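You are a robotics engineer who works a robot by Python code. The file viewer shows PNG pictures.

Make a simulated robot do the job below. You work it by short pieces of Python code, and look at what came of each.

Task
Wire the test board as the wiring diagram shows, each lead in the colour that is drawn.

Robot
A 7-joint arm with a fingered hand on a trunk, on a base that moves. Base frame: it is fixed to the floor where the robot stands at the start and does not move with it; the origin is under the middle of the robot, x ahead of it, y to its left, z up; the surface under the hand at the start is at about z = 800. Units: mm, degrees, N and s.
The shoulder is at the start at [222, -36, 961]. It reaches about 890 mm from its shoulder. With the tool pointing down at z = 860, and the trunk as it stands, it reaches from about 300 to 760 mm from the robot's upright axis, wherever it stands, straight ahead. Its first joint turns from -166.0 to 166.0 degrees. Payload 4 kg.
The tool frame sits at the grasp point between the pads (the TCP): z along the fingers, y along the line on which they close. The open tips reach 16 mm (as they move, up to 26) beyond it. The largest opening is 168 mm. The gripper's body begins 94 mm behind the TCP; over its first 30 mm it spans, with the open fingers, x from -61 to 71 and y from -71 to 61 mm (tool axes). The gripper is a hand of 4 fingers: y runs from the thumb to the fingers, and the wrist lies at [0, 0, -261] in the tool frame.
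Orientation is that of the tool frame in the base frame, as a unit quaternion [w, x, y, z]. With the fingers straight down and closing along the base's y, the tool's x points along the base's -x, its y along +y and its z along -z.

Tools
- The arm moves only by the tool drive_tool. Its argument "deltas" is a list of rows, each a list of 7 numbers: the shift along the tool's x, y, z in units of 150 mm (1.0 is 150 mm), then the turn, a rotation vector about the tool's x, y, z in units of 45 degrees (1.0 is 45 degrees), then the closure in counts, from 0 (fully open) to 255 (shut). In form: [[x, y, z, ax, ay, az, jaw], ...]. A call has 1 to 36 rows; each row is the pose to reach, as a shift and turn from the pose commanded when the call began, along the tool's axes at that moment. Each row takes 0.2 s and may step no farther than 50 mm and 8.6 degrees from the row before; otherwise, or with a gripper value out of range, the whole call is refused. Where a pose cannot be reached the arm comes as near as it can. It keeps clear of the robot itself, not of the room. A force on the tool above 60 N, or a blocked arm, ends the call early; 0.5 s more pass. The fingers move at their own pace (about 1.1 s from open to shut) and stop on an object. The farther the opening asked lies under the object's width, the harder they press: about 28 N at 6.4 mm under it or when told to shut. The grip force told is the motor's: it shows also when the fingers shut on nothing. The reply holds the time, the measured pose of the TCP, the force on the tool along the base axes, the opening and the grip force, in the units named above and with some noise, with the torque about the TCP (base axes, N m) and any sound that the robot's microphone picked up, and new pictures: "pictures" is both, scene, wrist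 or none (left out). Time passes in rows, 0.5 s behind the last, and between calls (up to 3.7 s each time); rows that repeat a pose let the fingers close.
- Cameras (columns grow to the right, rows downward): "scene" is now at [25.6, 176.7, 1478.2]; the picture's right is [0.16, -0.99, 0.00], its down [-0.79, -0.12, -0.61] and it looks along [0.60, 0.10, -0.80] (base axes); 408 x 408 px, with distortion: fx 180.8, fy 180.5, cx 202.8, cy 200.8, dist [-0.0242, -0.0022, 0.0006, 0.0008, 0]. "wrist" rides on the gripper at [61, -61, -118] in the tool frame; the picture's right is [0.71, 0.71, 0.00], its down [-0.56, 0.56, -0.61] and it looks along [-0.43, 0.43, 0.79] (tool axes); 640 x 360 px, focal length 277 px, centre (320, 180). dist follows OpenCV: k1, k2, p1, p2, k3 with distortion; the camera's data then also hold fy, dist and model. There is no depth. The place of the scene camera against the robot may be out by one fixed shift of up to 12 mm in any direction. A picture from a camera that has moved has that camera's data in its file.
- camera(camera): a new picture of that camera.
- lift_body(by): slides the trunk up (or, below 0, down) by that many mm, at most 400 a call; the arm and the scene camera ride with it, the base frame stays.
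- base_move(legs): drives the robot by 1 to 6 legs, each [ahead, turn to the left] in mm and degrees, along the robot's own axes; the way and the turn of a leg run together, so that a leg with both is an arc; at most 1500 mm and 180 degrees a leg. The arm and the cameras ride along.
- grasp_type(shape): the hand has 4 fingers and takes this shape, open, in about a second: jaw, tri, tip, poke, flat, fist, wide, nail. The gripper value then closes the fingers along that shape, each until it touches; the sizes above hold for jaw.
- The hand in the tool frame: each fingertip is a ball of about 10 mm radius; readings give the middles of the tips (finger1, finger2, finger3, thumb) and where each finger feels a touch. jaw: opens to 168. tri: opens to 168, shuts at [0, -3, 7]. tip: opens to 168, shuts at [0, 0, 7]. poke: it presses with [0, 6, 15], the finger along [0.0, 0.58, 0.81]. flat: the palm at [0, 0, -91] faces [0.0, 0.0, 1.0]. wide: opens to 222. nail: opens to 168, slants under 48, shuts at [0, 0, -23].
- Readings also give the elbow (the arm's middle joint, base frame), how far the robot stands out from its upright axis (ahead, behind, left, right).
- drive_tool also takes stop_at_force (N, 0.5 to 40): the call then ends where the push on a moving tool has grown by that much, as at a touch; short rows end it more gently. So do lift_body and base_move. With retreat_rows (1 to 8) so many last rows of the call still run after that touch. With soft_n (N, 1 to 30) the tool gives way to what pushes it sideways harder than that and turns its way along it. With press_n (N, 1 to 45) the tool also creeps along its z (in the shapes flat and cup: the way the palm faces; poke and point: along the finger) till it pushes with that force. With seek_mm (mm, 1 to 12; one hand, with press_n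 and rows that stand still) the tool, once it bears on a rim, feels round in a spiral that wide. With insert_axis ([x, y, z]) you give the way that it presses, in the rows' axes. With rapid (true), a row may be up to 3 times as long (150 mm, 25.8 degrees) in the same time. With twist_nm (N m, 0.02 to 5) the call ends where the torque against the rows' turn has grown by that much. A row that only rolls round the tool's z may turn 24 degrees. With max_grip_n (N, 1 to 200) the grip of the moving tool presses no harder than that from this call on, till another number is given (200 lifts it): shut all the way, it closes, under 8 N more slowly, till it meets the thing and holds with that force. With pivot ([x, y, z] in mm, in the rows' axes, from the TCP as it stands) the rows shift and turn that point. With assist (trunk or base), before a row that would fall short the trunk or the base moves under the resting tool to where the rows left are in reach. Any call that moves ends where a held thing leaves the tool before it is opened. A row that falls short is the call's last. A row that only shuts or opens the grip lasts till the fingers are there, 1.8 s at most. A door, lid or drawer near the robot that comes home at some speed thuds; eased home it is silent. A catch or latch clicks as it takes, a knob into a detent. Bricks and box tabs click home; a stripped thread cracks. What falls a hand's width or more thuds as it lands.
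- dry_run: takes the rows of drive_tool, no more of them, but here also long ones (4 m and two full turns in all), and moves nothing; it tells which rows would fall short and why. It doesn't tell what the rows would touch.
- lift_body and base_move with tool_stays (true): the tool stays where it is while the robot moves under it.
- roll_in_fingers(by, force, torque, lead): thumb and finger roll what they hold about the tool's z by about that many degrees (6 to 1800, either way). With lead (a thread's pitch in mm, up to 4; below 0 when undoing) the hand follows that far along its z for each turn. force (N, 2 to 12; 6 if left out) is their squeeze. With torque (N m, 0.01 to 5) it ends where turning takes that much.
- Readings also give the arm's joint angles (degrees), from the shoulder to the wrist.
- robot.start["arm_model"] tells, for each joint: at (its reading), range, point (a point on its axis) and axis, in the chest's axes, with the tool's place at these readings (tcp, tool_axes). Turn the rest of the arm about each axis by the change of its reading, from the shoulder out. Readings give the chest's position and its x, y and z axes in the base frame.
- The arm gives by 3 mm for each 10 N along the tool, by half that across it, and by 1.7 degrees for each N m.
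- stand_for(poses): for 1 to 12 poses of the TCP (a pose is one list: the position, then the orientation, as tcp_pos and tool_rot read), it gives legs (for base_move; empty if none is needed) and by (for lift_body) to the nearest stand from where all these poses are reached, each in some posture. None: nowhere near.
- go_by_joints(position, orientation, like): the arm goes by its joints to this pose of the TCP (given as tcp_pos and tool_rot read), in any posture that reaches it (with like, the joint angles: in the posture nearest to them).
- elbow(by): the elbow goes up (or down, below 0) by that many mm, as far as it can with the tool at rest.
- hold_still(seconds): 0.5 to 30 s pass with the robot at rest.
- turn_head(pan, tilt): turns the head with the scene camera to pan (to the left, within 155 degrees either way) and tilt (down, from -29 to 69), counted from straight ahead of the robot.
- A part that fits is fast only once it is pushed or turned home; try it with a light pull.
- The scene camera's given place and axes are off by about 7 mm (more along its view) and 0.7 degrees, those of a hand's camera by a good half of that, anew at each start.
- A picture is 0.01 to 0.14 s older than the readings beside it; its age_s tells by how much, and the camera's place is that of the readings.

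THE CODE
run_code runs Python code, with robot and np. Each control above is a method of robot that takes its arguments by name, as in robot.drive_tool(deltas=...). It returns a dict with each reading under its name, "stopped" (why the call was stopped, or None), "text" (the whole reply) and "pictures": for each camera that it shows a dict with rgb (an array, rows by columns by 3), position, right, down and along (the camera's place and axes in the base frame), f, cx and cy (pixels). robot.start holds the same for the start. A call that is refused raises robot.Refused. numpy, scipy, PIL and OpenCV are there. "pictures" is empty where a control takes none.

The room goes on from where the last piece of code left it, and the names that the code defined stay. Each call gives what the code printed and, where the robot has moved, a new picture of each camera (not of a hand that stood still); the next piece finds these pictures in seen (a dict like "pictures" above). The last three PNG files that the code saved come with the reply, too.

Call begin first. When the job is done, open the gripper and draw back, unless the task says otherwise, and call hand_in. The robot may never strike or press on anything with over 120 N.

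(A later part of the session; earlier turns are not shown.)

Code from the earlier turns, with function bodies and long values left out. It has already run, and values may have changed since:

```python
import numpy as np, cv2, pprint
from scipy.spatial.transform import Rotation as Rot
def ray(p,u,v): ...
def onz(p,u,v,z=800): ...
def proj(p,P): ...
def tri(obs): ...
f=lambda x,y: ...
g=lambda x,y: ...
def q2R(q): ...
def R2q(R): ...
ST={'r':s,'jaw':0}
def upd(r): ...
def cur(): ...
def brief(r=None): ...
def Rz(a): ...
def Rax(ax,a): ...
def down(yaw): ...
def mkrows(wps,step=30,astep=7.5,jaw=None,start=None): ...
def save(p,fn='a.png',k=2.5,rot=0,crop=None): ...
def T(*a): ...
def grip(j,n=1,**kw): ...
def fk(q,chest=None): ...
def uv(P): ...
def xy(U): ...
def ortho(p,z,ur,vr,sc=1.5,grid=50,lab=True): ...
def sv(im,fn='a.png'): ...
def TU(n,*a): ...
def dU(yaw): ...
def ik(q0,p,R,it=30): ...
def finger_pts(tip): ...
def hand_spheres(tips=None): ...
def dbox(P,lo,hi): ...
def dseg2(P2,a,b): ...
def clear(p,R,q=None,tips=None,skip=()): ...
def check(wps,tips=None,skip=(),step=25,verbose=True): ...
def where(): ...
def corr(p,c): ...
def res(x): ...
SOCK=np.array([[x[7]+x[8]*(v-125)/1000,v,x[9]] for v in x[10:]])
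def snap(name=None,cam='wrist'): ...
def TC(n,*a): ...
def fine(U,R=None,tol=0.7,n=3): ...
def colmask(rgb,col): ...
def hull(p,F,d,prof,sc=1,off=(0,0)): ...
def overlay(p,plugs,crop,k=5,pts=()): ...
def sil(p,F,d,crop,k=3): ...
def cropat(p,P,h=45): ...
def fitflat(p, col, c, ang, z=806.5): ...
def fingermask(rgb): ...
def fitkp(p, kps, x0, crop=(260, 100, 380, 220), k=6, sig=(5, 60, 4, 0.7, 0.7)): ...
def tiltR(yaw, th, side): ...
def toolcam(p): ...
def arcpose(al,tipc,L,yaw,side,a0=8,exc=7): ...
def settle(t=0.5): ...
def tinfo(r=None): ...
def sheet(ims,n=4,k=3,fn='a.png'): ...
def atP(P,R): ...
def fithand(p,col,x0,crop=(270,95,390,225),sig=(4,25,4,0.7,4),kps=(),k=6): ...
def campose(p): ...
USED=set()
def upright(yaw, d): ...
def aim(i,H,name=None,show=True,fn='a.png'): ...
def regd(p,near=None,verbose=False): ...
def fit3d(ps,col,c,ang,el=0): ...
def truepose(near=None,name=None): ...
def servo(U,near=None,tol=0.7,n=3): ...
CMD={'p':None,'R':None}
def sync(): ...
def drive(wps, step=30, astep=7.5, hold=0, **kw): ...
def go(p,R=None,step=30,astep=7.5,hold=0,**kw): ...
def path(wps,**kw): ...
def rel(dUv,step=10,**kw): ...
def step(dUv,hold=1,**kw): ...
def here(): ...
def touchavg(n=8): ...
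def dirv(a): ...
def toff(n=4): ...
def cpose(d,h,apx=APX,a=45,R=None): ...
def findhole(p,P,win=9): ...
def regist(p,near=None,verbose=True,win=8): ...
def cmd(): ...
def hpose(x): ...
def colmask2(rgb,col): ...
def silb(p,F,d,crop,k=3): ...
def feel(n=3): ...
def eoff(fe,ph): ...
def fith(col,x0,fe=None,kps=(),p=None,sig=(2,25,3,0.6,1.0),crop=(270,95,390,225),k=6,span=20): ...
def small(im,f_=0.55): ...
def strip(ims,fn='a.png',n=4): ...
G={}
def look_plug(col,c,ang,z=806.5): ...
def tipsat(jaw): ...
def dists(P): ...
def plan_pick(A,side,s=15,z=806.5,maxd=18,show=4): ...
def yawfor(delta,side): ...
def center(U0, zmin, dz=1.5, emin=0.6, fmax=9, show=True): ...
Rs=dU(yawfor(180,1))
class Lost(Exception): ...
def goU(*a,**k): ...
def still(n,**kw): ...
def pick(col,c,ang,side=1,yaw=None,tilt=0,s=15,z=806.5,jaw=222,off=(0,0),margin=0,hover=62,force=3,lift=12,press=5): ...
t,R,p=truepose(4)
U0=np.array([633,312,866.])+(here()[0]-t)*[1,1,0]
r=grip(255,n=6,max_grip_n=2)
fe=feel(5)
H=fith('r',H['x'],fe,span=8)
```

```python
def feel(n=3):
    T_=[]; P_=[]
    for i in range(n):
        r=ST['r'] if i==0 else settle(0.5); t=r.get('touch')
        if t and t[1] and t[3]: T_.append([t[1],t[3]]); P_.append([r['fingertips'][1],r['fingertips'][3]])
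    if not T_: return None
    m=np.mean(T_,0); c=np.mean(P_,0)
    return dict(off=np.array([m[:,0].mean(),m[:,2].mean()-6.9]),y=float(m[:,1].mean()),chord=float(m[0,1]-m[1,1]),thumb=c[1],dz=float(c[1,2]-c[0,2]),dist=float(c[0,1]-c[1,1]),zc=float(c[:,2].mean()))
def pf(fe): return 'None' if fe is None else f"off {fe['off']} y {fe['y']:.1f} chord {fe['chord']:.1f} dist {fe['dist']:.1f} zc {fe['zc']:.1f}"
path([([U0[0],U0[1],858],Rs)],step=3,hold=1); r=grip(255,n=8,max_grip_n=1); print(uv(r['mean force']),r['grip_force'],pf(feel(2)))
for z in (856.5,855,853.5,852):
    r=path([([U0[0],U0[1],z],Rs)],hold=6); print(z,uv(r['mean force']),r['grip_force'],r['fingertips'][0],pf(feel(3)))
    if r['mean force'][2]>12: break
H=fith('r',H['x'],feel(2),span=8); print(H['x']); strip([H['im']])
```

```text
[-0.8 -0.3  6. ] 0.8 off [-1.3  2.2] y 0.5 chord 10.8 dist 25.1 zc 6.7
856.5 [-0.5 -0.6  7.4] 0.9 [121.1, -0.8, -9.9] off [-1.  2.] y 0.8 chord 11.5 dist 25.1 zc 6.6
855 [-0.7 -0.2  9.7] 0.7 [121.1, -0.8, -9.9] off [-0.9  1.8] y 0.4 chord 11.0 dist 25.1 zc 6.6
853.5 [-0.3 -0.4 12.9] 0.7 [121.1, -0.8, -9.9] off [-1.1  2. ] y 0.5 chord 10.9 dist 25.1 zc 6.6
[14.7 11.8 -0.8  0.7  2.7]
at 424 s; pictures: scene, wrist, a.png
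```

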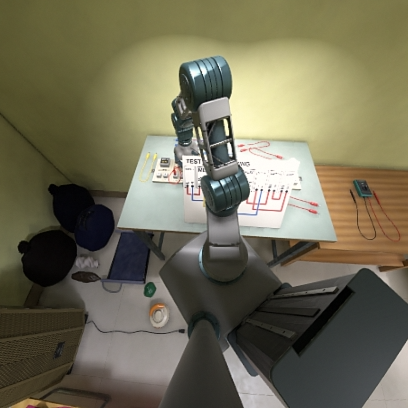

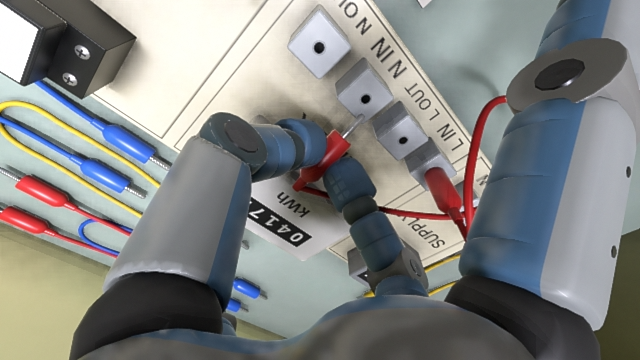

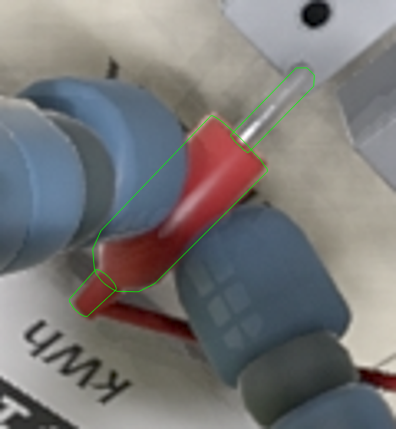

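```python
path([([U0[0],U0[1],855],Rs)],hold=0)
ims=[snap()['rgb'][95:225,270:390]]
r=grip(236,n=1); tinfo(); ims.append(snap()['rgb'][95:225,270:390])
r=grip(255,n=8,max_grip_n=3); tinfo(); ims.append(snap()['rgb'][95:225,270:390]); print(pf(feel(3)))
if feel(1):
    rel([0,0,14],step=3,hold=1); fe=feel(4); print(pf(fe)); H=fith('r',H['x'],fe,span=8); print(H['x']); G['H']=H; ims.append(H['im'])
strip(ims)
```

```text
gap 13.2 gf 0.1 tips [0.0, 15.9, 7.1] [0.1, -16.7, 6.8] idle [124.2, -0.3, -11.4] touch None meanF [-0.07, 0.18, 1.08]
  gap 6.5 gf 2.9 tips [-0.1, 13.0, 6.6] [-0.1, -12.4, 7.2] idle [114.9, 0.2, -4.6] touch [None, [-1.0, 5.1, 7.8], None, [-0.7, -6.4, 11.5]] meanF [0.09, 0.11, 0.81]
off [-0.9  2.7] y -0.4 chord 11.2 dist 25.4 zc 6.9
off [-0.6  2.5] y -0.1 chord 10.0 dist 24.9 zc 5.7
[14.8 13.5 -2.  -0.   4. ]
at 432 s; pictures: scene, wrist, a.png
```

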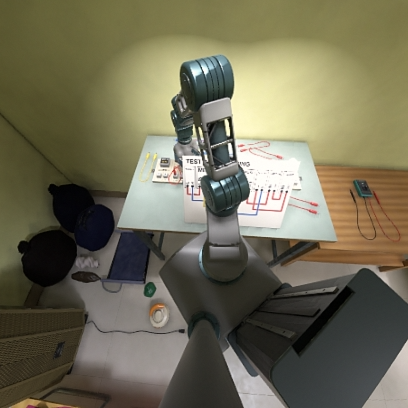

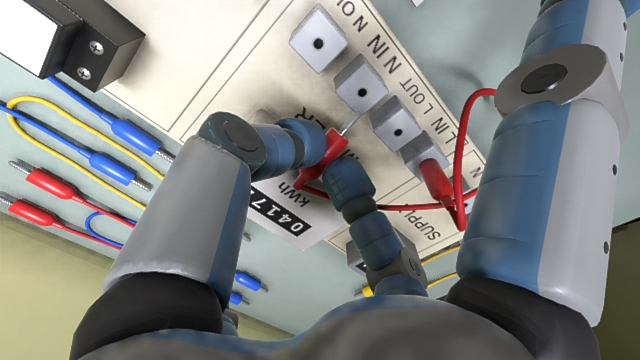

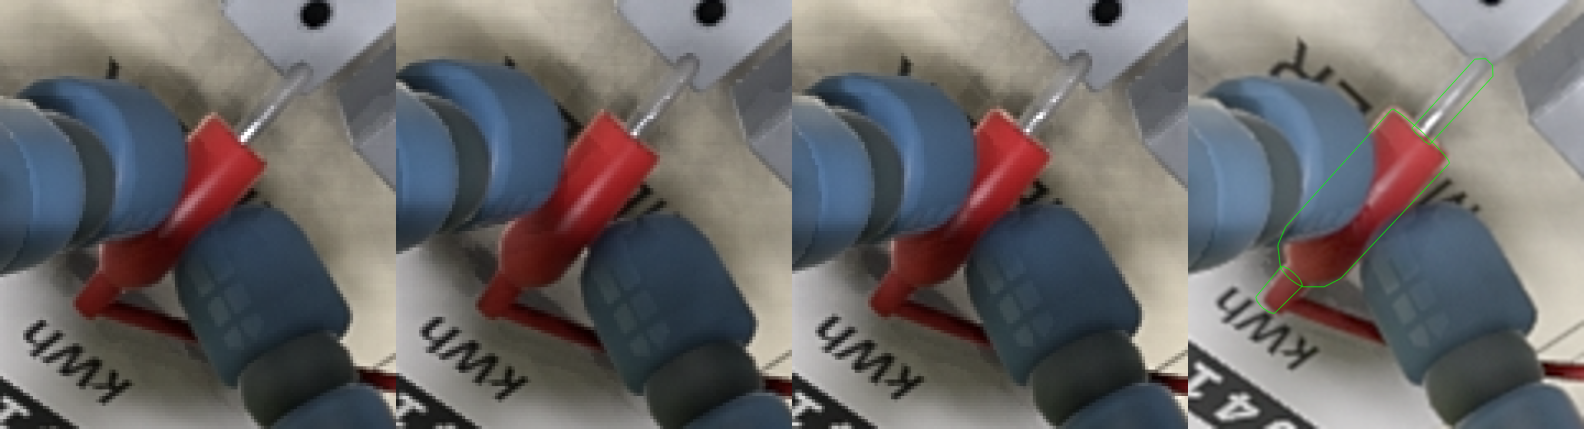

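```python
ims=[]
path([([U0[0],U0[1],859],Rs)],step=3,hold=1); print(uv(ST['r']['mean force']) if ST['r'].get('mean force') else '')
for z in (853,850.5):
    r=grip(232,n=1); r=path([([U0[0],U0[1],z],Rs)],step=3,hold=3); print('open at',z,uv(cur()[0]),uv(r['mean force']),r.get('touch'))
    Ho=fith('r',H['x'],None,sig=(3,10,3,0.5,6),span=6); print('  open fit',Ho['x']); ims.append(Ho['im'])
    r=grip(255,n=8,max_grip_n=3); fe=feel(4); print('  shut',uv(r['mean force']),pf(fe))
    x0=Ho['x'].copy(); x0[3]=fe['y']; H=fith('r',x0,None,sig=(3,10,3,0.3,6),span=6); print('  shut fit',H['x']); ims.append(H['im'])
    if fe['off'][1]<0.9: break
strip(ims)
```

```text
open at 853 [633.6 311.3 853.1] [-0.   0.3 -0.1] None
  open fit [12.9 21.4 -4.6  0.2 -4.6]
  shut [-0.1 -0.1  0.4] off [ 0.1 -0.4] y 0.4 chord 12.6 dist 27.3 zc 6.5
  shut fit [12.4 18.1 -5.1  0.4 -3.5]
at 439 s; pictures: scene, wrist, a.png
```

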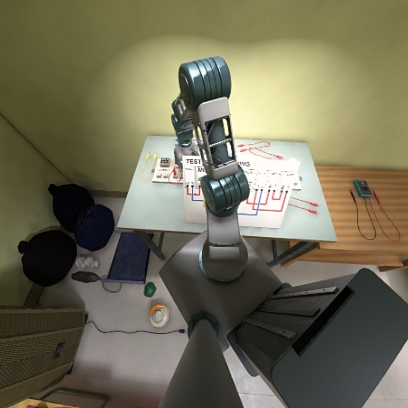

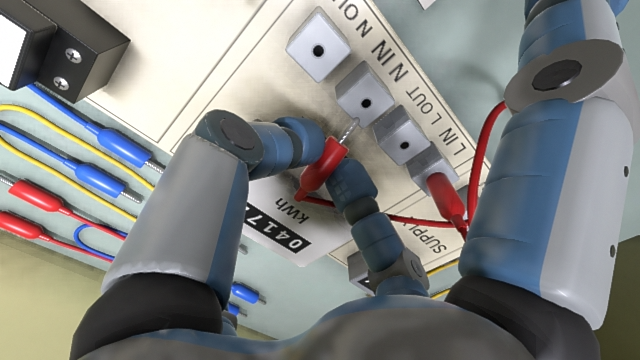

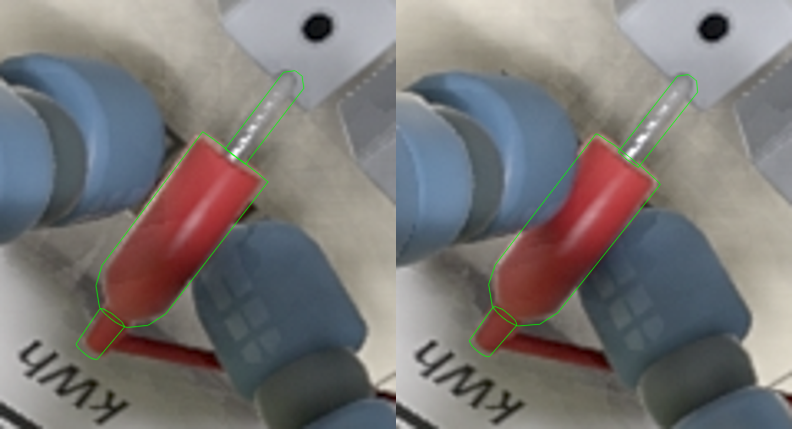

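```python
def rearswing(u,v,zs,target=45,fmax=5):
    col,H=G['col'],G['H']; x=H['x'].copy(); ims=[]; R=cmd()[1]; sd=G['side']
    for z in zs:
        r=path([([u,v,z],R)],step=2,hold=2); fe=feel(2)
        if fe is None or r['stopped']: strip(ims+[snap()['rgb'][95:225,270:390]]); raise Lost('lost')
        F=uv(r['mean force']); x[1]+=4*sd; H=fith(col,x,fe,span=12,sig=(2,25,3,0.6,1.5)); x=H['x'].copy(); ims.append(H['im']); G['H']=H
        print('  z',z,'F',F,pf(fe),'x',x)
        if 90-sd*(90-x[1])>=target or np.linalg.norm(F)>fmax: break
    strip(ims[-4:]); return H
G['H']=H
rel([0,0,10],step=4); path([([636.5,323,863],Rs)],step=8)
H=rearswing(636.5,323,[856,853,850.5,848,846])
```

```text
z 856 F [-0.3  0.3  1.1] off [-0.1 -0.7] y 0.4 chord 12.2 dist 27.3 zc 6.5 x [12.1 26.7 -4.   0.7 -2.9]
  z 853 F [-0.6 -0.2 -0.1] off [-0.4 -1.2] y -1.0 chord 11.8 dist 25.2 zc 6.0 x [11.1 37.2 -2.3 -0.5 -3.5]
  z 850.5 F [0.2 0.  0. ] off [ 0.1 -0.7] y -1.2 chord 11.9 dist 24.4 zc 5.9 x [10.8 42.  -1.5 -0.6 -3.5]
  z 848 F [-0.1  0.6 -0. ] off [-0.1 -0.8] y -0.9 chord 12.2 dist 24.4 zc 5.9 x [10.6 46.7 -2.2 -0.6 -3.4]
at 447 s; pictures: scene, wrist, a.png
```

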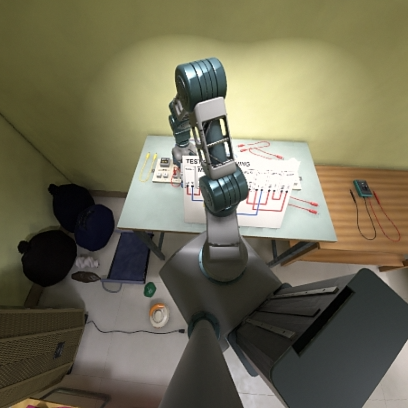

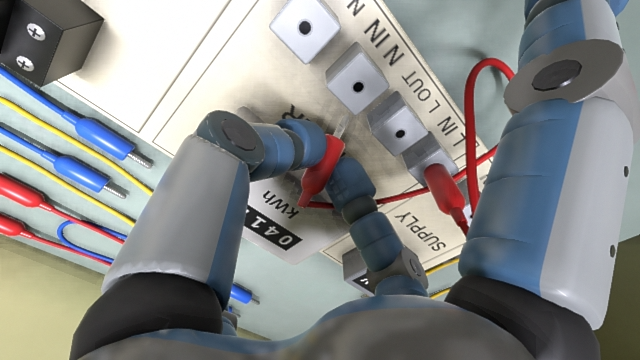

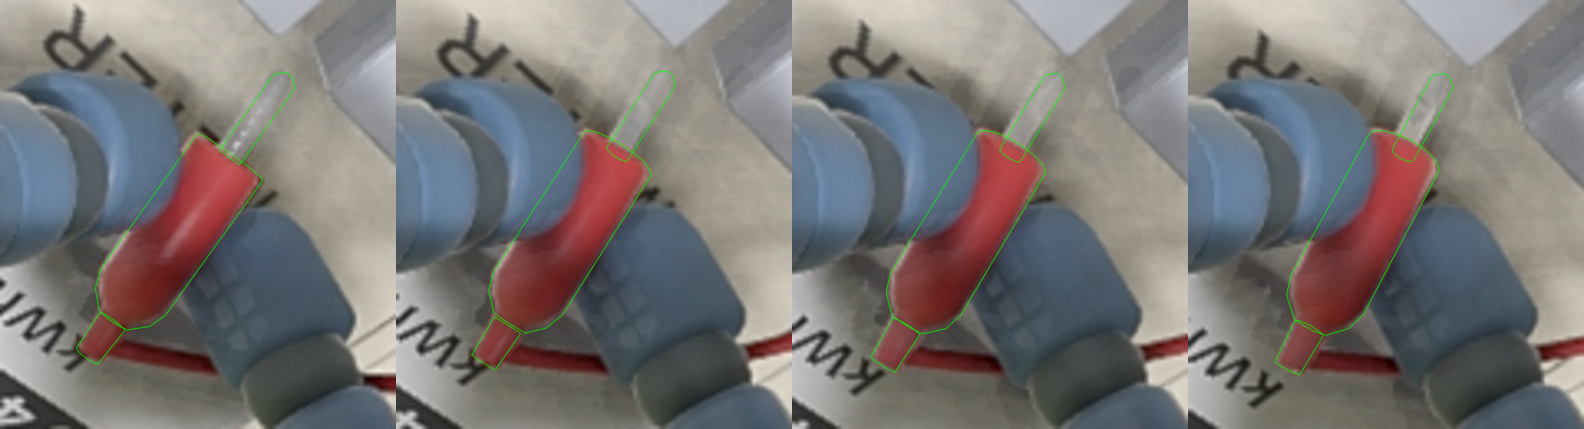

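```python
def frontswing(wall,ndir,target=84,ztip=833.5,gap=4,exc=2,dstep=6,sh=(0,0,0)):
    # wall: (u,v) of the point on the face; ndir: direction (deg) in which the pin pushes
    col,H,sd=G['col'],G['H'],G['side']; x=H['x'].copy(); R=dU(yawfor(ndir,sd)); n=dirv(ndir); ims=[]
    al=90-sd*(90-x[1]); L=x[0]+14; tipc=H['F']+14*H['d']
    T=np.array([wall[0],wall[1],ztip])-2*n+sh; U=T-uv(R@tipc)
    goU(U-gap*n+[0,0,20],R,margin=2,step=15); goU(U-gap*n,R,margin=1,step=8)
    a=al; a0=al; piv=lambda a: -L*np.cos(np.radians(a))*n+[0,0,L*np.sin(np.radians(a))]
    extra=0
    for i in range(16):
        if a<target: a=min(a+(dstep if al<target-10 else 4),target)
        else: extra+=1.3
        r=path([(U+piv(a)-piv(a0)+[0,0,exc*min(1,(a-a0)/15)]+extra*n,R)],step=2,hold=2); fe=feel(2)
        if fe is None or r['stopped']: strip(ims[-3:]+[snap()['rgb'][95:225,270:390]]); raise Lost('lost')
        F=uv(r['mean force']); x[1]+=3*sd; H=fith(col,x,fe,span=9,sig=(1.5,12,2.5,0.6,1.5)); x=H['x'].copy(); al=90-sd*(90-x[1]); ims.append(H['im']); G['H']=H
        print('  a',round(a,1),extra,'F',F,pf(fe),'x',x)
        if al>=target-1 or np.linalg.norm(F)>4 or extra>6: break
    rel(-3*n); rel([0,0,18],step=6,hold=1); strip(ims[-4:]); return H
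rel([0,0,22],step=6)
H=frontswing((SOCK[4,0]+11.2,SOCK[4,1]),180,target=83)
```

```text
a 52.7 0 F [ 0.7  0.1 -0.2] off [ 0.  -0.9] y -1.1 chord 12.0 dist 24.4 zc 5.9 x [10.3 51.4 -3.4 -0.7 -3. ]
  a 58.7 0 F [ 0.3  0.2 -0.2] off [-0.3 -0.9] y -0.6 chord 11.2 dist 24.4 zc 5.9 x [10.8 57.9 -3.8 -0.3 -1.9]
  a 64.7 0 F [ 0.5  0.1 -0.2] off [ 0.2 -1. ] y -1.4 chord 12.7 dist 24.6 zc 5.8 x [10.1 63.5 -4.2 -0.8 -2.2]
  a 70.7 0 F [0.3 0.6 0. ] off [-0.2 -0.8] y -0.8 chord 11.9 dist 24.8 zc 5.8 x [10.4 68.4 -4.3 -0.5 -1.5]
  a 76.7 0 F [-0.2  0.3 -0.5] off [ 0.1 -1.2] y -1.2 chord 11.8 dist 24.8 zc 5.8 x [ 9.9 74.9 -4.3 -0.9 -1.5]
  a 80.7 0 F [ 0.4 -0.1 -0.2] off [ 0.  -1.1] y -0.8 chord 12.1 dist 24.8 zc 5.8 x [10.  78.5 -4.6 -0.8 -1. ]
  a 83 0 F [ 0.3 -0.3 -0.2] off [ 0.2 -1.4] y -1.3 chord 11.5 dist 24.8 zc 5.8 x [ 9.5 80.2 -5.1 -1.2 -1.2]
  a 83 1.3 F [ 0.9 -0.   0.2] off [ 0.4 -1.2] y -0.8 chord 11.5 dist 24.8 zc 5.8 x [ 9.7 81.4 -5.2 -0.9 -0.9]
  a 83 2.6 F [ 0.6 -0.4  0.2] off [-0.2 -0.7] y -1.1 chord 12.4 dist 24.8 zc 5.8 x [ 9.7 83.3 -5.5 -1.  -0.7]
at 464 s; pictures: scene, wrist, a.png
```

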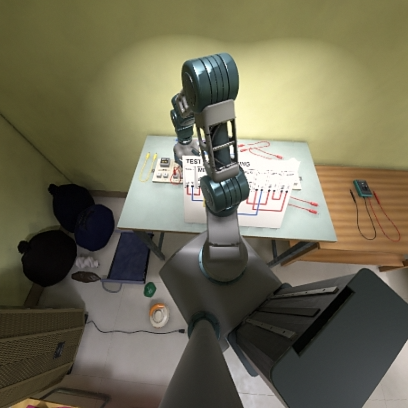

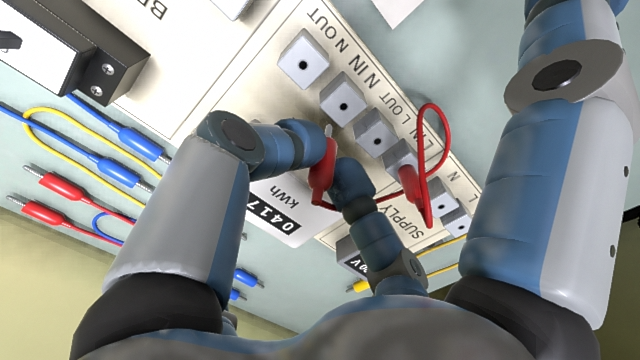

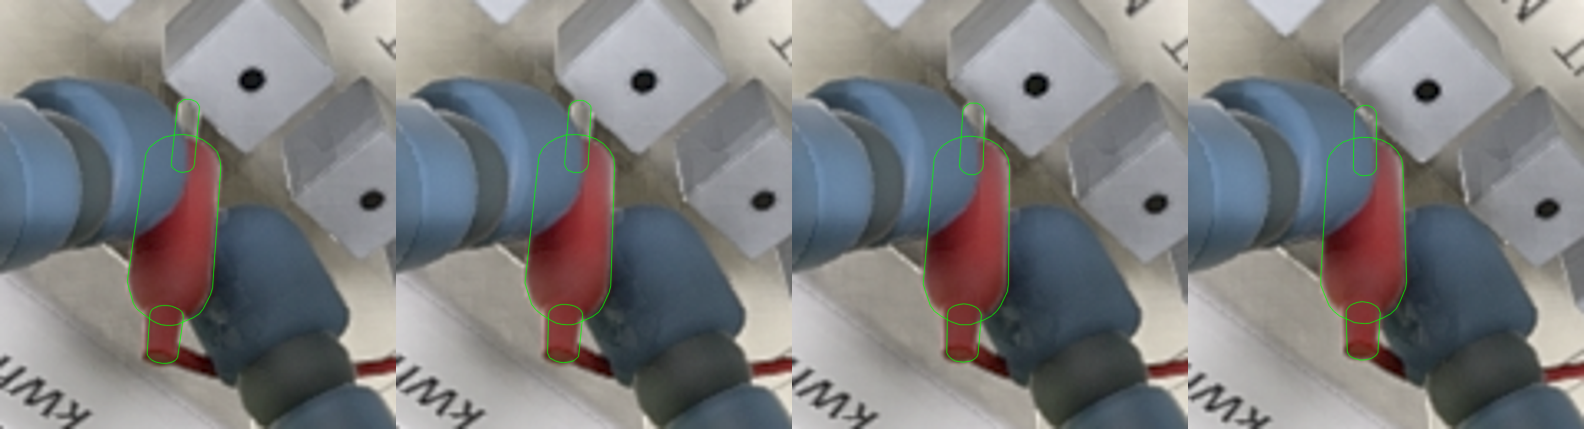

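```python
def refit(kps=(),span=9):
    fe=feel(2)
    if fe is None: raise Lost('lost')
    H=fith(G['col'],G['H']['x'],fe,span=span,sig=(1.5,12,2.5,0.6,1.5),kps=kps); G['H']=H; print('  refit',H['x'],'tip',H['tip'],pf(fe)); return H
def best_yaw(i,H,cands,verbose=True):
    out=[]
    for yaw in cands:
        R=upright(yaw,H['d']); U=SOCK[i]-uv(R@H['F'])+[0,0,max(0,14-H['x'][0])]
        ta=[[97,0,4.5],[0,13,7],[-97,0,4.5],[0,-13,7]]; tb=tipsat(228); tb[0]=[115,0,-5]; tb[2]=[-115,0,-5]
        q,e=ik(ST['r']['joint angles'],xy(U),R,it=60)
        c=min(clear(xy(U),R,q,tips=ta,skip=('socks',))[0],clear(xy(U),R,q,tips=tb,skip=('socks',))[0],clear(xy(U+[0,0,45]),R,tips=tipsat(228))[0])
        out.append((yaw,c,round(q[6]),round(e,1)))
    if verbose:
        for o in out: print('  ',o)
    return out
def hover(i,yaw,via=()):
    H=G['H']; grip(255,n=6,max_grip_n=10)
    for U,y in via: goU(U,y,step=20)
    R=upright(yaw,H['d']); goU(SOCK[i]+[0,0,30]-uv(R@H['tip']),R,step=20,hold=1,margin=3)
    H=refit(); R=upright(yaw,H['d']); goU(SOCK[i]+[0,0,12]-uv(R@H['tip']),R,step=10,astep=4,hold=1,margin=3)
    H=refit(); err=aim(i,H,show=False)
    rel([-err[0],-err[1],5-err[2]],step=3,hold=1); err=aim(i,H,fn='a.png'); strip([H['im']],'b.png'); G['err']=err; G['i']=i; return err
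best_yaw(0,H,[-30,0,30,60])
err=hover(0,0,via=[([640,320,915],0),([640,450,915],0)])
```

```text
(-30, (17.7, 'supply', 'f2'), -19, np.float64(0.2))
   (0, (14.5, 'plugs', 'f3'), -45, np.float64(0.1))
   (30, (28.0, 'board', 'f3'), -74, np.float64(0.1))
   (60, (26.3, 'plugs', 'f0'), -101, np.float64(0.0))
  refit [ 9.1 72.7 -4.4 -1.1 -0.7] tip [ 8.2 -3.1 30.5] off [-0.3 -1.5] y -1.3 chord 12.6 dist 21.8 zc 5.7
  refit [ 9.  72.9 -2.6 -1.2 -1. ] tip [ 8.3 -2.4 30.4] off [ 0.1 -1.3] y -1.2 chord 12.2 dist 21.8 zc 5.7
  holes [(0, [0.5, -1.3])]
  tip - hole [-0.3  1.2 13.5] plug dir [  0.4   1.8 -57.3]
  holes [(0, [1.0, -1.2])]
  tip - hole [1.9 0.1 3.7] plug dir [  0.3   1.8 -57.3]
at 472 s; pictures: scene, wrist, a.png, b.png
```

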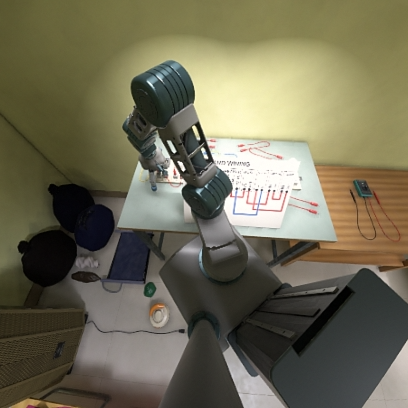

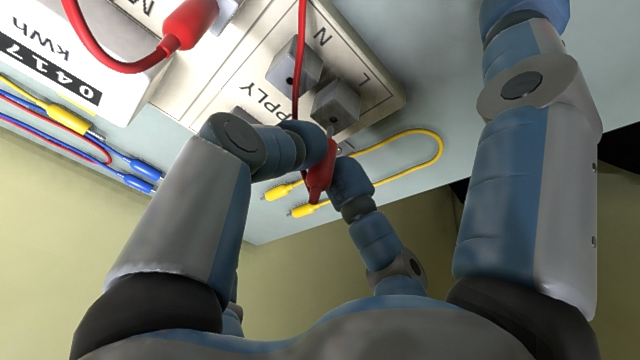

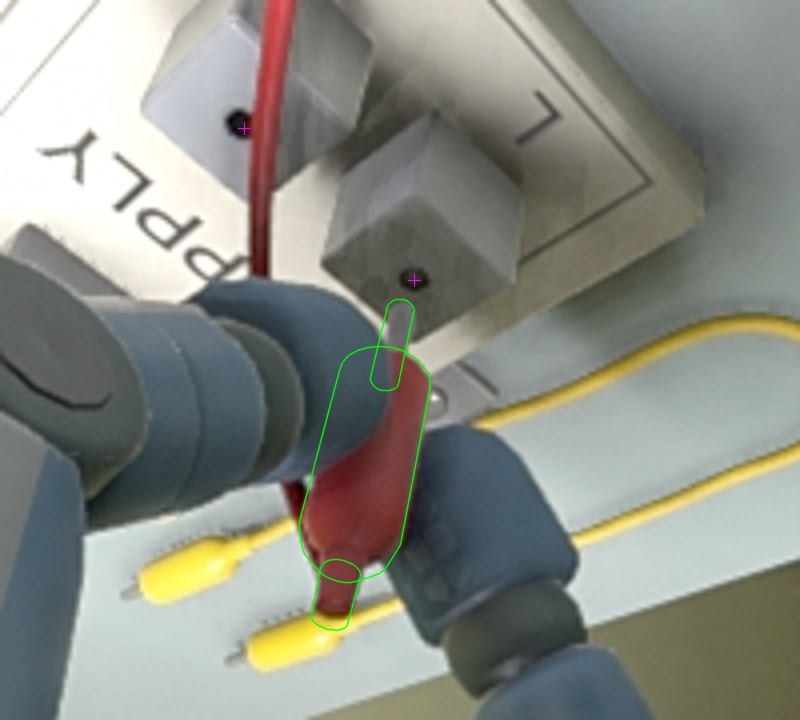

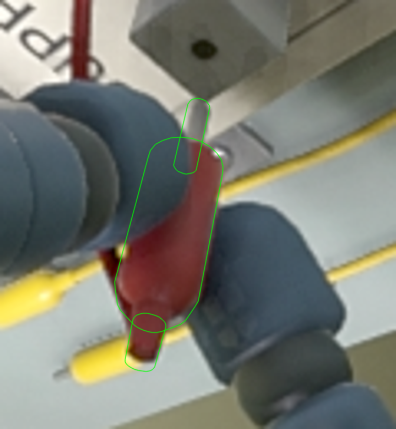

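```python
def enter(err=None,gain=1.0):
    i,H=G['i'],G['H']; err=G['err'] if err is None else np.array(err,float)
    if np.linalg.norm(err[:2])>0.7:
        rel([0,0,4],step=4); rel([-gain*err[0],-gain*err[1],-4],step=2,hold=1)
    z0=here()[0][2]; G['ztop']=z0-err[2]     # TCP height at which the tip is level with the block's top
    r=rel([0,0,-(err[2]+9)],step=0.8,stop_at_force=3.5,hold=0); r=settle(0.5)
    depth=G['ztop']-uv(cur()[0])[2]; print('  depth',round(depth,1),'F',uv(r['mean force']),pf(feel(1)))
    aim(i,H,fn='a.png'); G['depth']=depth; return depth
def regrip(up,jaw=230):
    grip(jaw,n=1); rel([0,0,up],step=3,hold=1); G['ztop']+=up
    for k in range(4):
        grip(255,n=3,max_grip_n=15)
        if ST['r']['grip_force']>10: break
    print('  regrip',pf(feel(2)))
def push(fmax=20,dmax=27):
    grip(255,n=3,max_grip_n=20); log=[]; ims=[]
    while True:
        r=step([0,0,-2],hold=2); F=uv(r['mean force']); d=G['ztop']-uv(cur()[0])[2]; log.append((round(G['ztop']-here()[0][2],1),round(d,1),round(F[2],1),round(float(np.hypot(*F[:2])),1)))
        if r['stopped'] or F[2]>fmax or log[-1][0]>dmax or np.hypot(*F[:2])>8: break
    print('  push (cmd depth, depth, Fz, Fside)',[tuple(map(float,l)) for l in log]); print('  touch',r.get('touch')); return log
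def release(jaw=224,up=35):
    F=uv(ST['r'].get('mean force') or ST['r']['force']); step([0,0,max(0,0.33*F[2])],hold=1)
    grip(jaw,n=2); USED.add(G['i']); rel([0,0,up],step=6,hold=1); grip(200)
    p=regd(snap('in%d'%G['i']),G['i']); im=overlay(p,[(xy(SOCK[G['i']]),np.array([0,0,-1.]))],cropat(p,xy(SOCK[G['i']]+[0,0,15]),60),k=4); sv(im,'b.png'); where()
d=enter(gain=0.85)
```

```text
STOPPED stopped in row 14: the force on the tool changed by as much as was ask
  depth 5.8 F [ 0.3 -0.3  1.1] off [ 0.2 -1.1] y -1.2 chord 11.7 dist 21.8 zc 5.7
  holes []
  tip - hole [-2.2 -0.5 -4.2] plug dir [  0.4   1.7 -57.3]
at 477 s; pictures: scene, wrist, a.png
```

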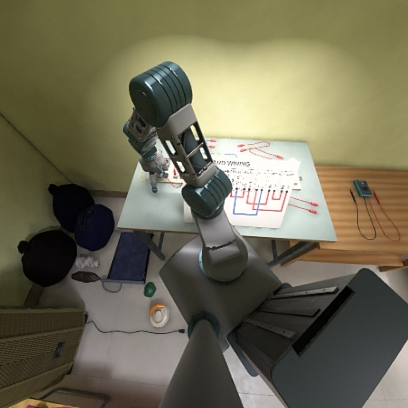

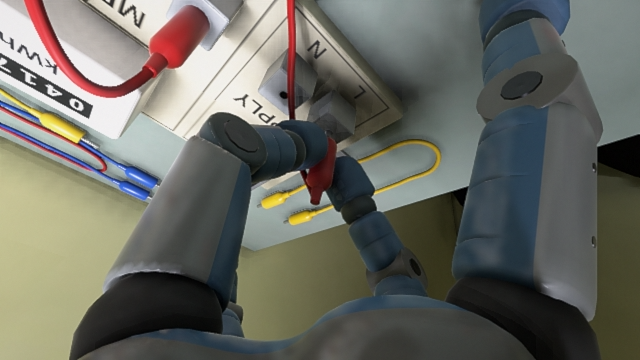

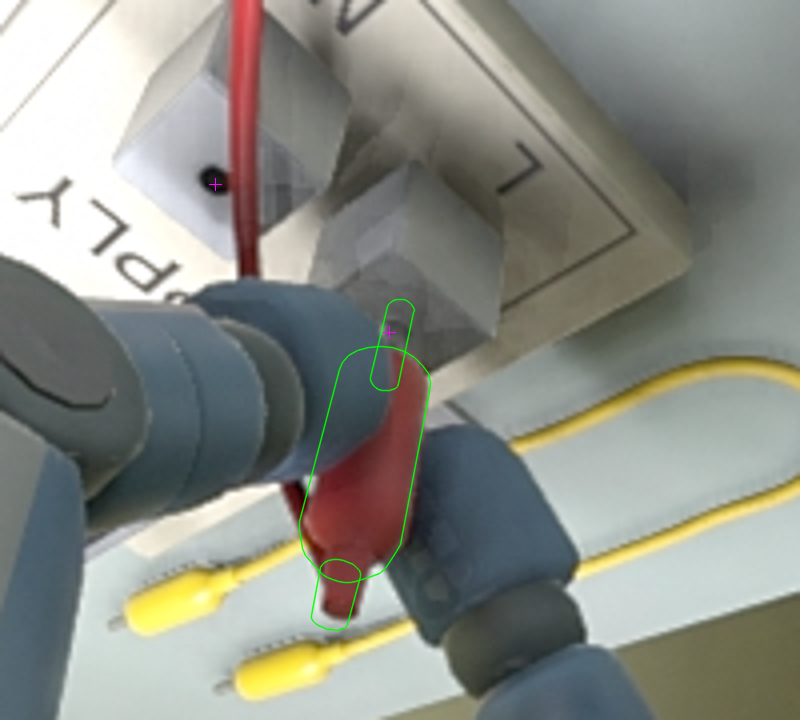

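```python
log=push(fmax=7,dmax=10.5)
step([0,0,0.33*log[-1][2]]); regrip(8); ims=[snap()['rgb'][95:225,270:390]]
log=push(); ims.append(snap()['rgb'][95:225,270:390]); strip(ims)
```

```text
push (cmd depth, depth, Fz, Fside) [(7.9, 6.4, 2.9, 0.6), (9.9, 5.8, 3.4, 1.3), (11.9, 7.9, 3.3, 0.6)]
  touch [None, [-0.1, 5.5, 4.8], None, [0.3, -7.4, 5.0]]
  regrip off [-0.2 -0.4] y -0.2 chord 11.5 dist 24.2 zc 6.0
  push (cmd depth, depth, Fz, Fside) [(12.8, 11.9, -0.2, 0.2), (14.8, 11.3, 2.9, 0.7), (16.8, 12.1, 6.0, 0.6), (18.8, 14.7, 8.0, 1.4), (20.8, 14.8, 10.2, 1.1), (22.8, 18.0, 8.4, 1.6), (24.8, 19.6, 9.5, 2.2), (26.8, 20.0, 14.1, 2.0), (28.8, 20.1, 16.9, 2.6)]
  touch [None, [-0.6, 5.6, 6.4], None, [0.1, -6.0, 6.0]]
at 493 s; pictures: scene, wrist, a.png
```

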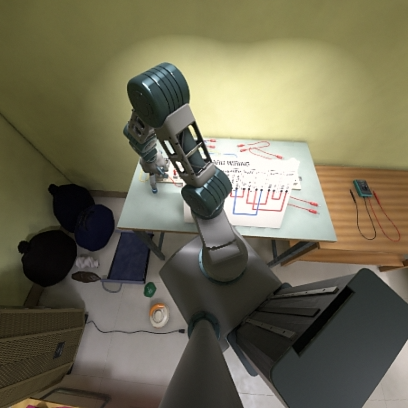

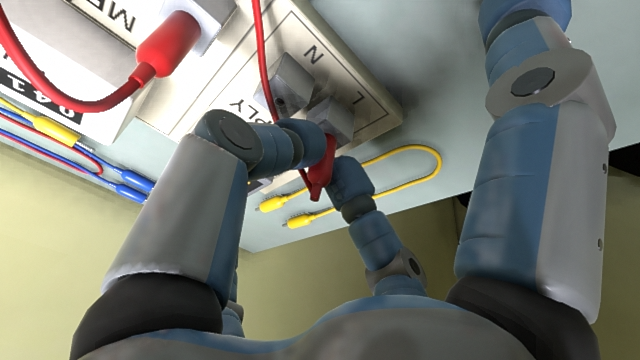

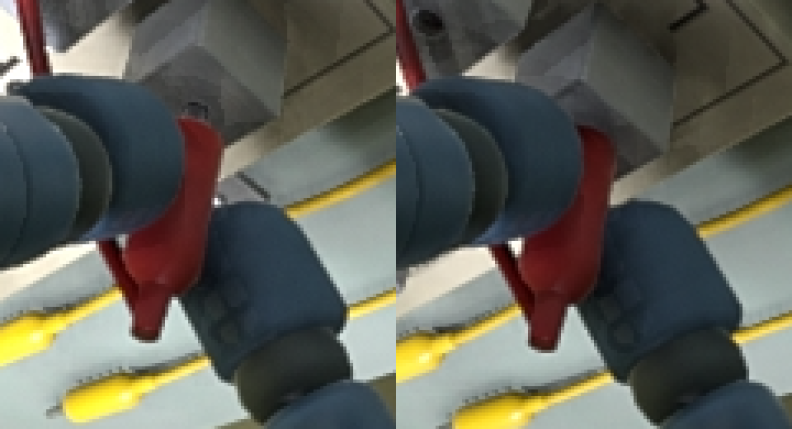

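```python
r=step([0,0,-1.5],hold=2); print(uv(r['mean force']),G['ztop']-uv(cur()[0])[2])
release()
rel([10,10,60],step=15); grip(0,max_grip_n=200)
goU([680,420,990],-45,hold=1); p=regd(snap('m1'),3); sv(ortho(p,806.5,(540,920),(130,610),2.6,20),'a.png')
```

```text
[-1.7 -2.4 21. ] 20.623449134443035
resync
t 498.3 U [595.9 457.9 893.1] yaw -0.7 zaxis [ 17.3   4.3 -54.5] F [-0.8  0.  -0.3] gap 36.3 gf 0.1 J [17.2, -32.6, 14.4, 129.8, 12.4, 21.3, -41.6] trunk 0.0 [(14.8, 'plugs', 'f3'), (33.0, 'socks', 'f3')]
at 503 s; pictures: scene, wrist, b.png, a.png
```

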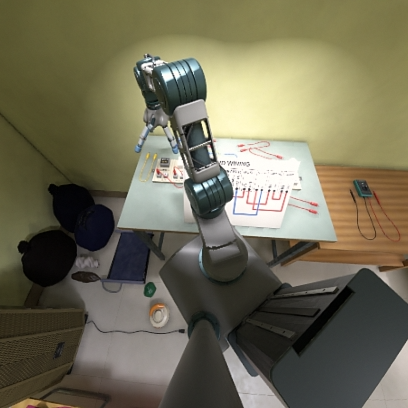

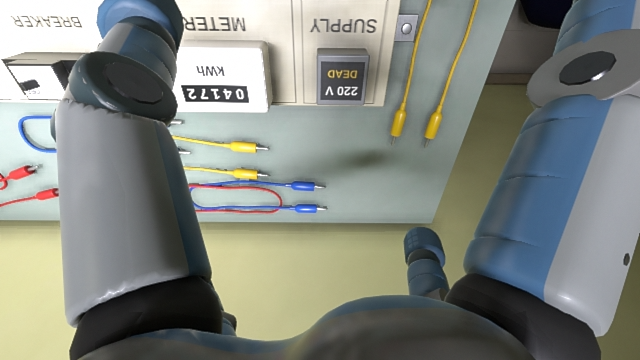

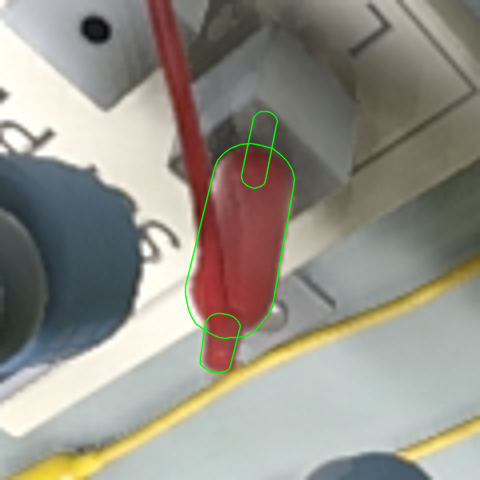

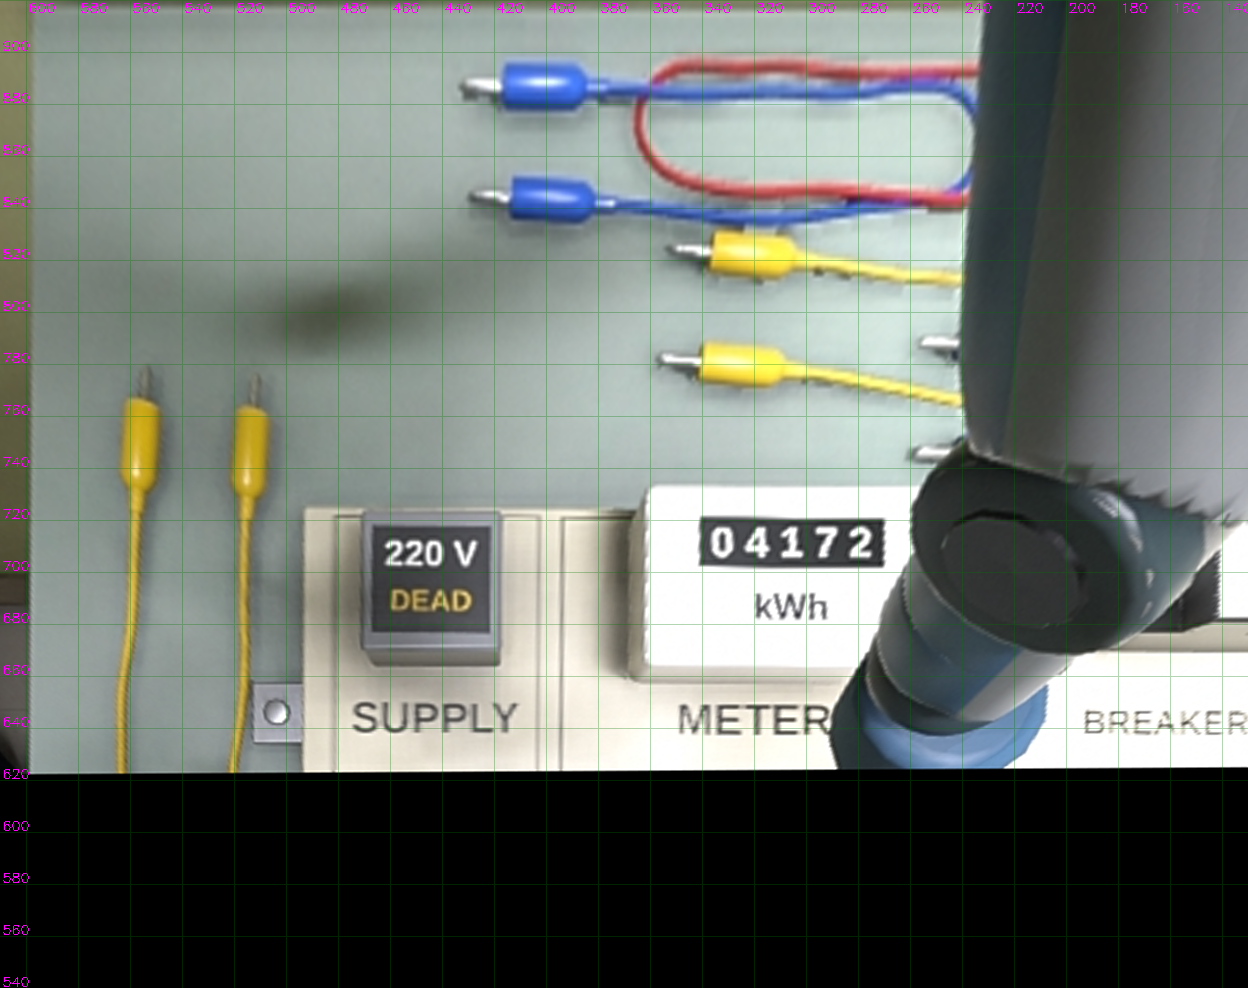

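```python
goU([778,330,930],-90,step=25)
H=pick('y',(779,329),86,side=1,s=17.5,jaw=225)
```

```text
time_s: 504.6
tcp_pos: [712.7, 454.8, 923.8]
tool_rot: [-0.004, 0.648, 0.762, -0.002]
force: [0.4, -0.7, -0.1]
wrist_torque: [0.0, 0.02, 0.0]
finger_gap: 167.3
grip_force: 0.1
shape: tip
fingertips: [[123.9, -0.1, -13.0], [-0.3, 92.8, 7.4], [-124.7, 0.0, -12.4], [0.2, -92.2, 7.4]]
joint angles: [21.5, 0.8, 39.0, 78.7, -0.8, 62.7, 17.5]
elbow: [473.9, 334.3, 1286.4]
joints allow a turn about the tool's z of: [160.0, -200.0]
trunk travel left (down, up): [-590.0, 0.0]
robot x, y, heading: [113.9, 129.3, 48.3]
stands out: [736.0, 258.0, 267.0, 346.0]
chest position: [112.5, 127.7, 1106.2]
chest axes: [[0.6628, 0.7488, -0.0001], [-0.7488, 0.6628, -0.0002], [-0.0001, 0.0002, 1.0]]
head pan, tilt: [-35.0, 60.0]
Traceback (most recent call last):
  File "code78", line 1, in <module>
    goU([778,330,930],-90,step=25)
    ~~~^^^^^^^^^^^^^^^^^^^^^^^^^^^
  File "code65", line 4, in goU
    r=_goU0(*a,**k)
  File "code15", line 66, in goU
    if not r['stopped'] and (np.linalg.norm(pc-p)>6 or ae>2): print(r['text']); raise RuntimeError('fell short')
                                                                                ^^^^^^^^^^^^^^^^^^^^^^^^^^^^^^^^
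RuntimeError: fell short
at 505 s; pictures: scene, wrist
```

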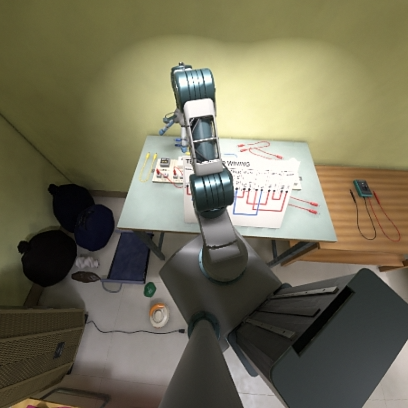

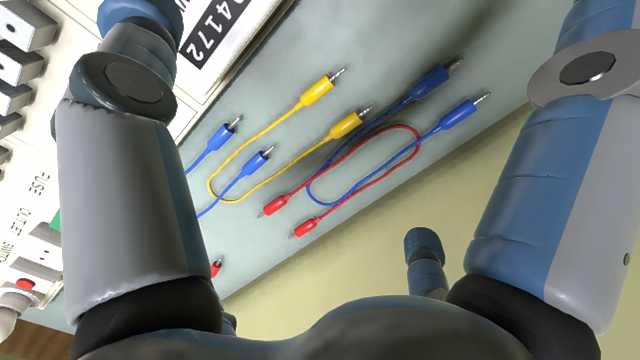

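```python
_drive0=drive
def drive(wps,step=30,astep=7.5,hold=0,**kw):
    r=_drive0(wps,step,astep,hold,**kw)
    if not r['stopped'] and np.linalg.norm(r['force'])<2.0 and ST.get('blend',True):
        p,R=cur(); e=p-CMD['p']; k=0.25 if np.linalg.norm(e)<3.5 else 0.6
        if np.linalg.norm(e)<9:
            CMD['p']=CMD['p']+k*e; CMD['R']=CMD['R']@Rot.from_rotvec(0.3*Rot.from_matrix(CMD['R'].T@R).as_rotvec()).as_matrix()
    return r
sync()
H=pick('y',(779,329),86,side=1,s=17.5,jaw=225)
```

```text
plug F [778.4 339.  806.5] ang 84.3 fill 0.9 cmd-cam [-1.1  0.6 -0.1]
  clear [(-0.3, 'meter', 'f3'), (14.6, 'board', 'f3'), (56.3, 'breaker', 'f2')]
Traceback (most recent call last):
  File "code79", line 10, in <module>
    H=pick('y',(779,329),86,side=1,s=17.5,jaw=225)
  File "code66", line 13, in pick
    if cl[0][0]<margin: sv(A['im']); raise RuntimeError('no room')
                                     ^^^^^^^^^^^^^^^^^^^^^^^^^^^^^
RuntimeError: no room
at 508 s; pictures: scene, wrist, a.png
```

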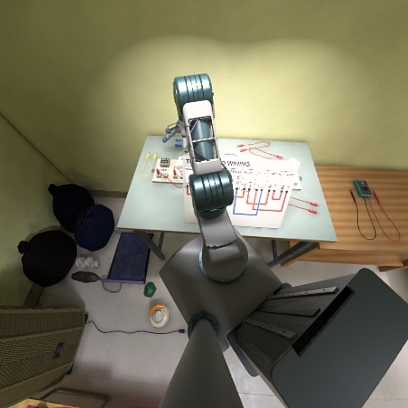

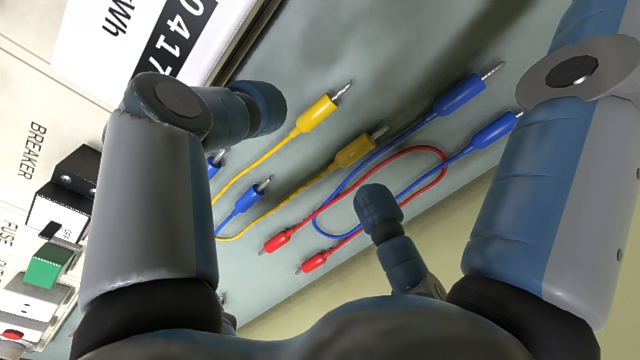

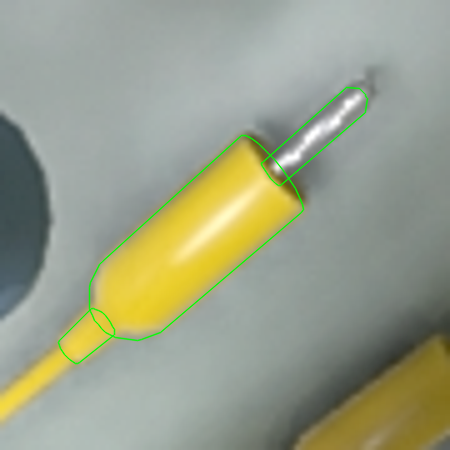

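```python
H=pick('y',(777,324),84,side=1,s=17.5,jaw=225,off=(2.5,0),margin=-1)
```

```text
plug F [776.5 339.5 806.5] ang 84.2 fill 0.89 cmd-cam [ 0.4 -0.9 -0.3]
  clear [(0.2, 'meter', 'f3'), (15.2, 'board', 'f3'), (56.8, 'breaker', 'f2')]
STOPPED stopped in row 8: the force on the tool changed by as much as was aske
  down at [778.8 321.9 818.7] [None, None, None, [2.3, -20.5, 18.4]]
  press [-0.3  0.4  2.5] [None, [2.6, 20.0, 17.7], None, [1.4, -20.0, 18.4]]
  press [-0.8 -0.2  5.1] [None, [0.6, 20.0, 18.3], None, [0.4, -20.3, 17.4]]
  gap 5.3 gf 3.0 tips [0.0, 12.5, 7.4] [-0.1, -12.0, 7.1] idle [116.4, -0.1, -7.2] touch [None, [-0.4, 8.8, 12.0], None, [0.3, -10.0, 14.0]] meanF [-0.62, -0.01, 5.35]
  gap 5.1 gf 2.4 tips [0.0, 12.5, 7.4] [-0.1, -12.0, 7.1] idle [111.4, 0.0, -2.7] touch [None, [-0.4, 6.5, 10.4], None, [-0.7, -5.4, 10.2]] meanF [0.21, 0.16, -0.17]
  held [16.3 -1.   1.4  0.4  5. ] off [-0.3  3.1] chord 11.925
at 519 s; pictures: scene, wrist, a.png
```

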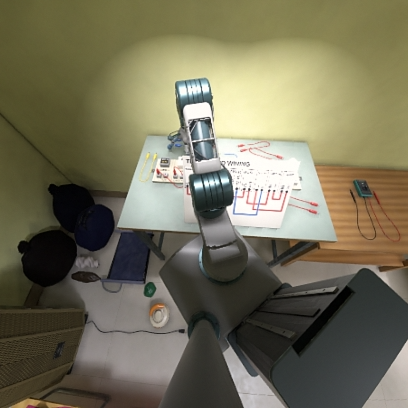

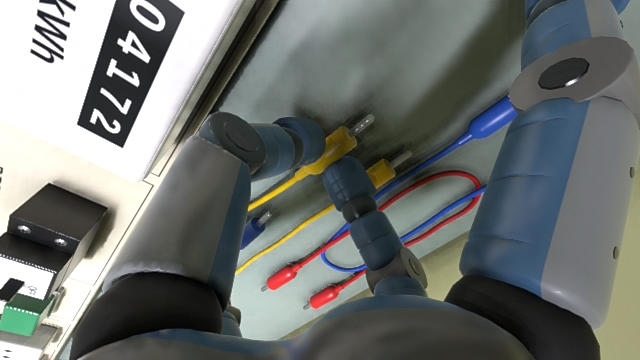

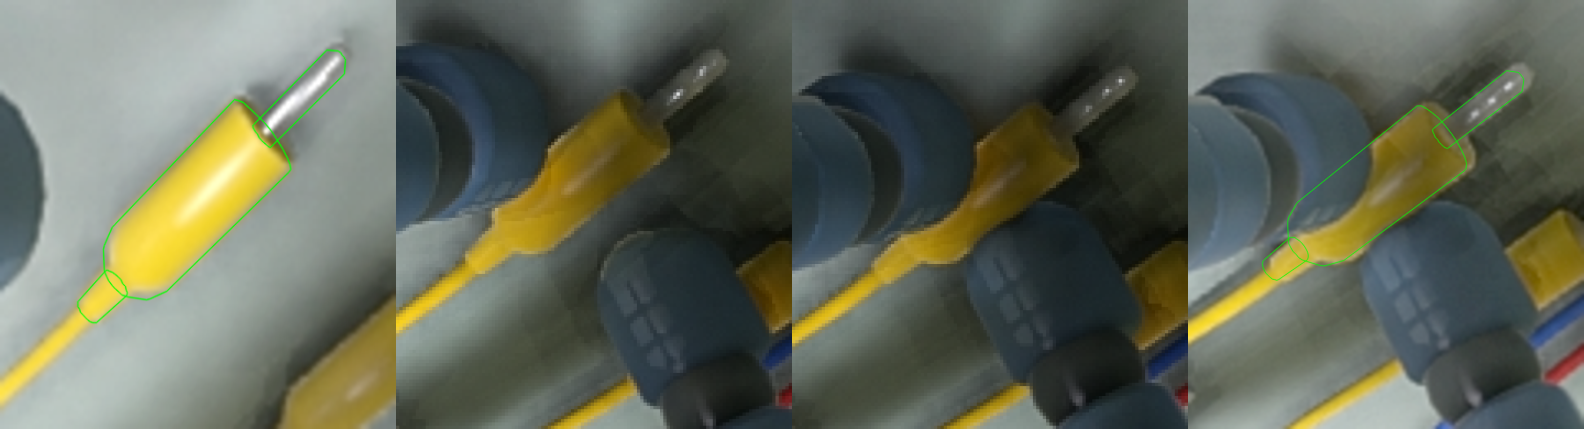

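```python
def bridge(blk,v,uedge,zedge,drop=5.0,jaw=230):
    col,H,sd=G['col'],G['H'],G['side']; R=dU(yawfor(180,sd)); s_=H['x'][0]
    ub=SOCK[blk,0]+11.2; ov=(56*0.98-(uedge-ub))/2; u=ub-min(ov,6)+(s_+16)*0.985
    goU([u,v,zedge+30],R,step=15,hold=1,margin=3)
    t,_,p=truepose(blk); sh=(here()[0]-t)*[1,1,0] if 'off' in p else np.zeros(3); print('  shift',sh,p.get('off'))
    U=np.array([u,v,zedge+17])+sh; goU(U,R,margin=0,step=8); G['sh']=sh; ims=[]
    z=U[2]
    while z>zedge-2:
        z-=1.5; r=path([([U[0],U[1],z],R)],hold=3); F=uv(r['mean force'])
        if r['stopped']: raise Lost('lost')
        if F[2]>2.5: break
    z0=z+0.35*F[2]; fe=feel(2); x=H['x'].copy(); x[1]=90-sd*(90-np.degrees(np.arctan2(zedge-840.7,46))); H=fith(col,x,fe,span=8); ims.append(H['im']); print('  supported at',round(z0,1),'F',F,pf(fe),H['x'])
    G['H']=H; G['U']=np.array([U[0],U[1],z0]); G['ims']=ims
    return regrasp(drop,jaw)
def regrasp(drop,jaw=230):
    col,H,sd,U=G['col'],G['H'],G['side'],G['U']; R=cmd()[1]; ims=G['ims']
    ST['blend']=False
    grip(jaw,n=1); path([(U-[0,0,drop],R)],step=5,hold=0); ims.append(snap()['rgb'][95:225,270:390])
    for k in range(4):
        grip(255,n=3,max_grip_n=3)
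        if ST['r']['grip_force']>2 and ST['r']['finger_gap']<9.5: break
    ST['blend']=True; fe=feel(4)
    if fe is None: strip(ims+[snap()['rgb'][95:225,270:390]]); raise Lost('no regrasp')
    H=fith(col,H['x'],fe,span=12,sig=(3,25,4,0.6,1.5)); ims.append(H['im']); G['H']=H; print('  regrasped',pf(fe),H['x']); strip(ims[-4:]); return H
goU([775,318,888],None,step=12); goU([770,312,890],Rs,astep=6)
H=bridge(4,311,653,850.3)
```

```text
shift [-0.4 -0.5 -0. ] [ 0.7 -0.4  0. ]
  supported at 861.0 F [0.3 0.  3.5] off [-0.8  3.7] y 0.1 chord 10.2 dist 24.1 zc 6.1 [16.6  5.1  1.2  0.4  5.9]
  regrasped off [-2.6  3. ] y -0.7 chord 11.1 dist 24.5 zc 7.1 [18.   1.1  2.  -0.7  5.9]
at 539 s; pictures: scene, wrist, a.png
```

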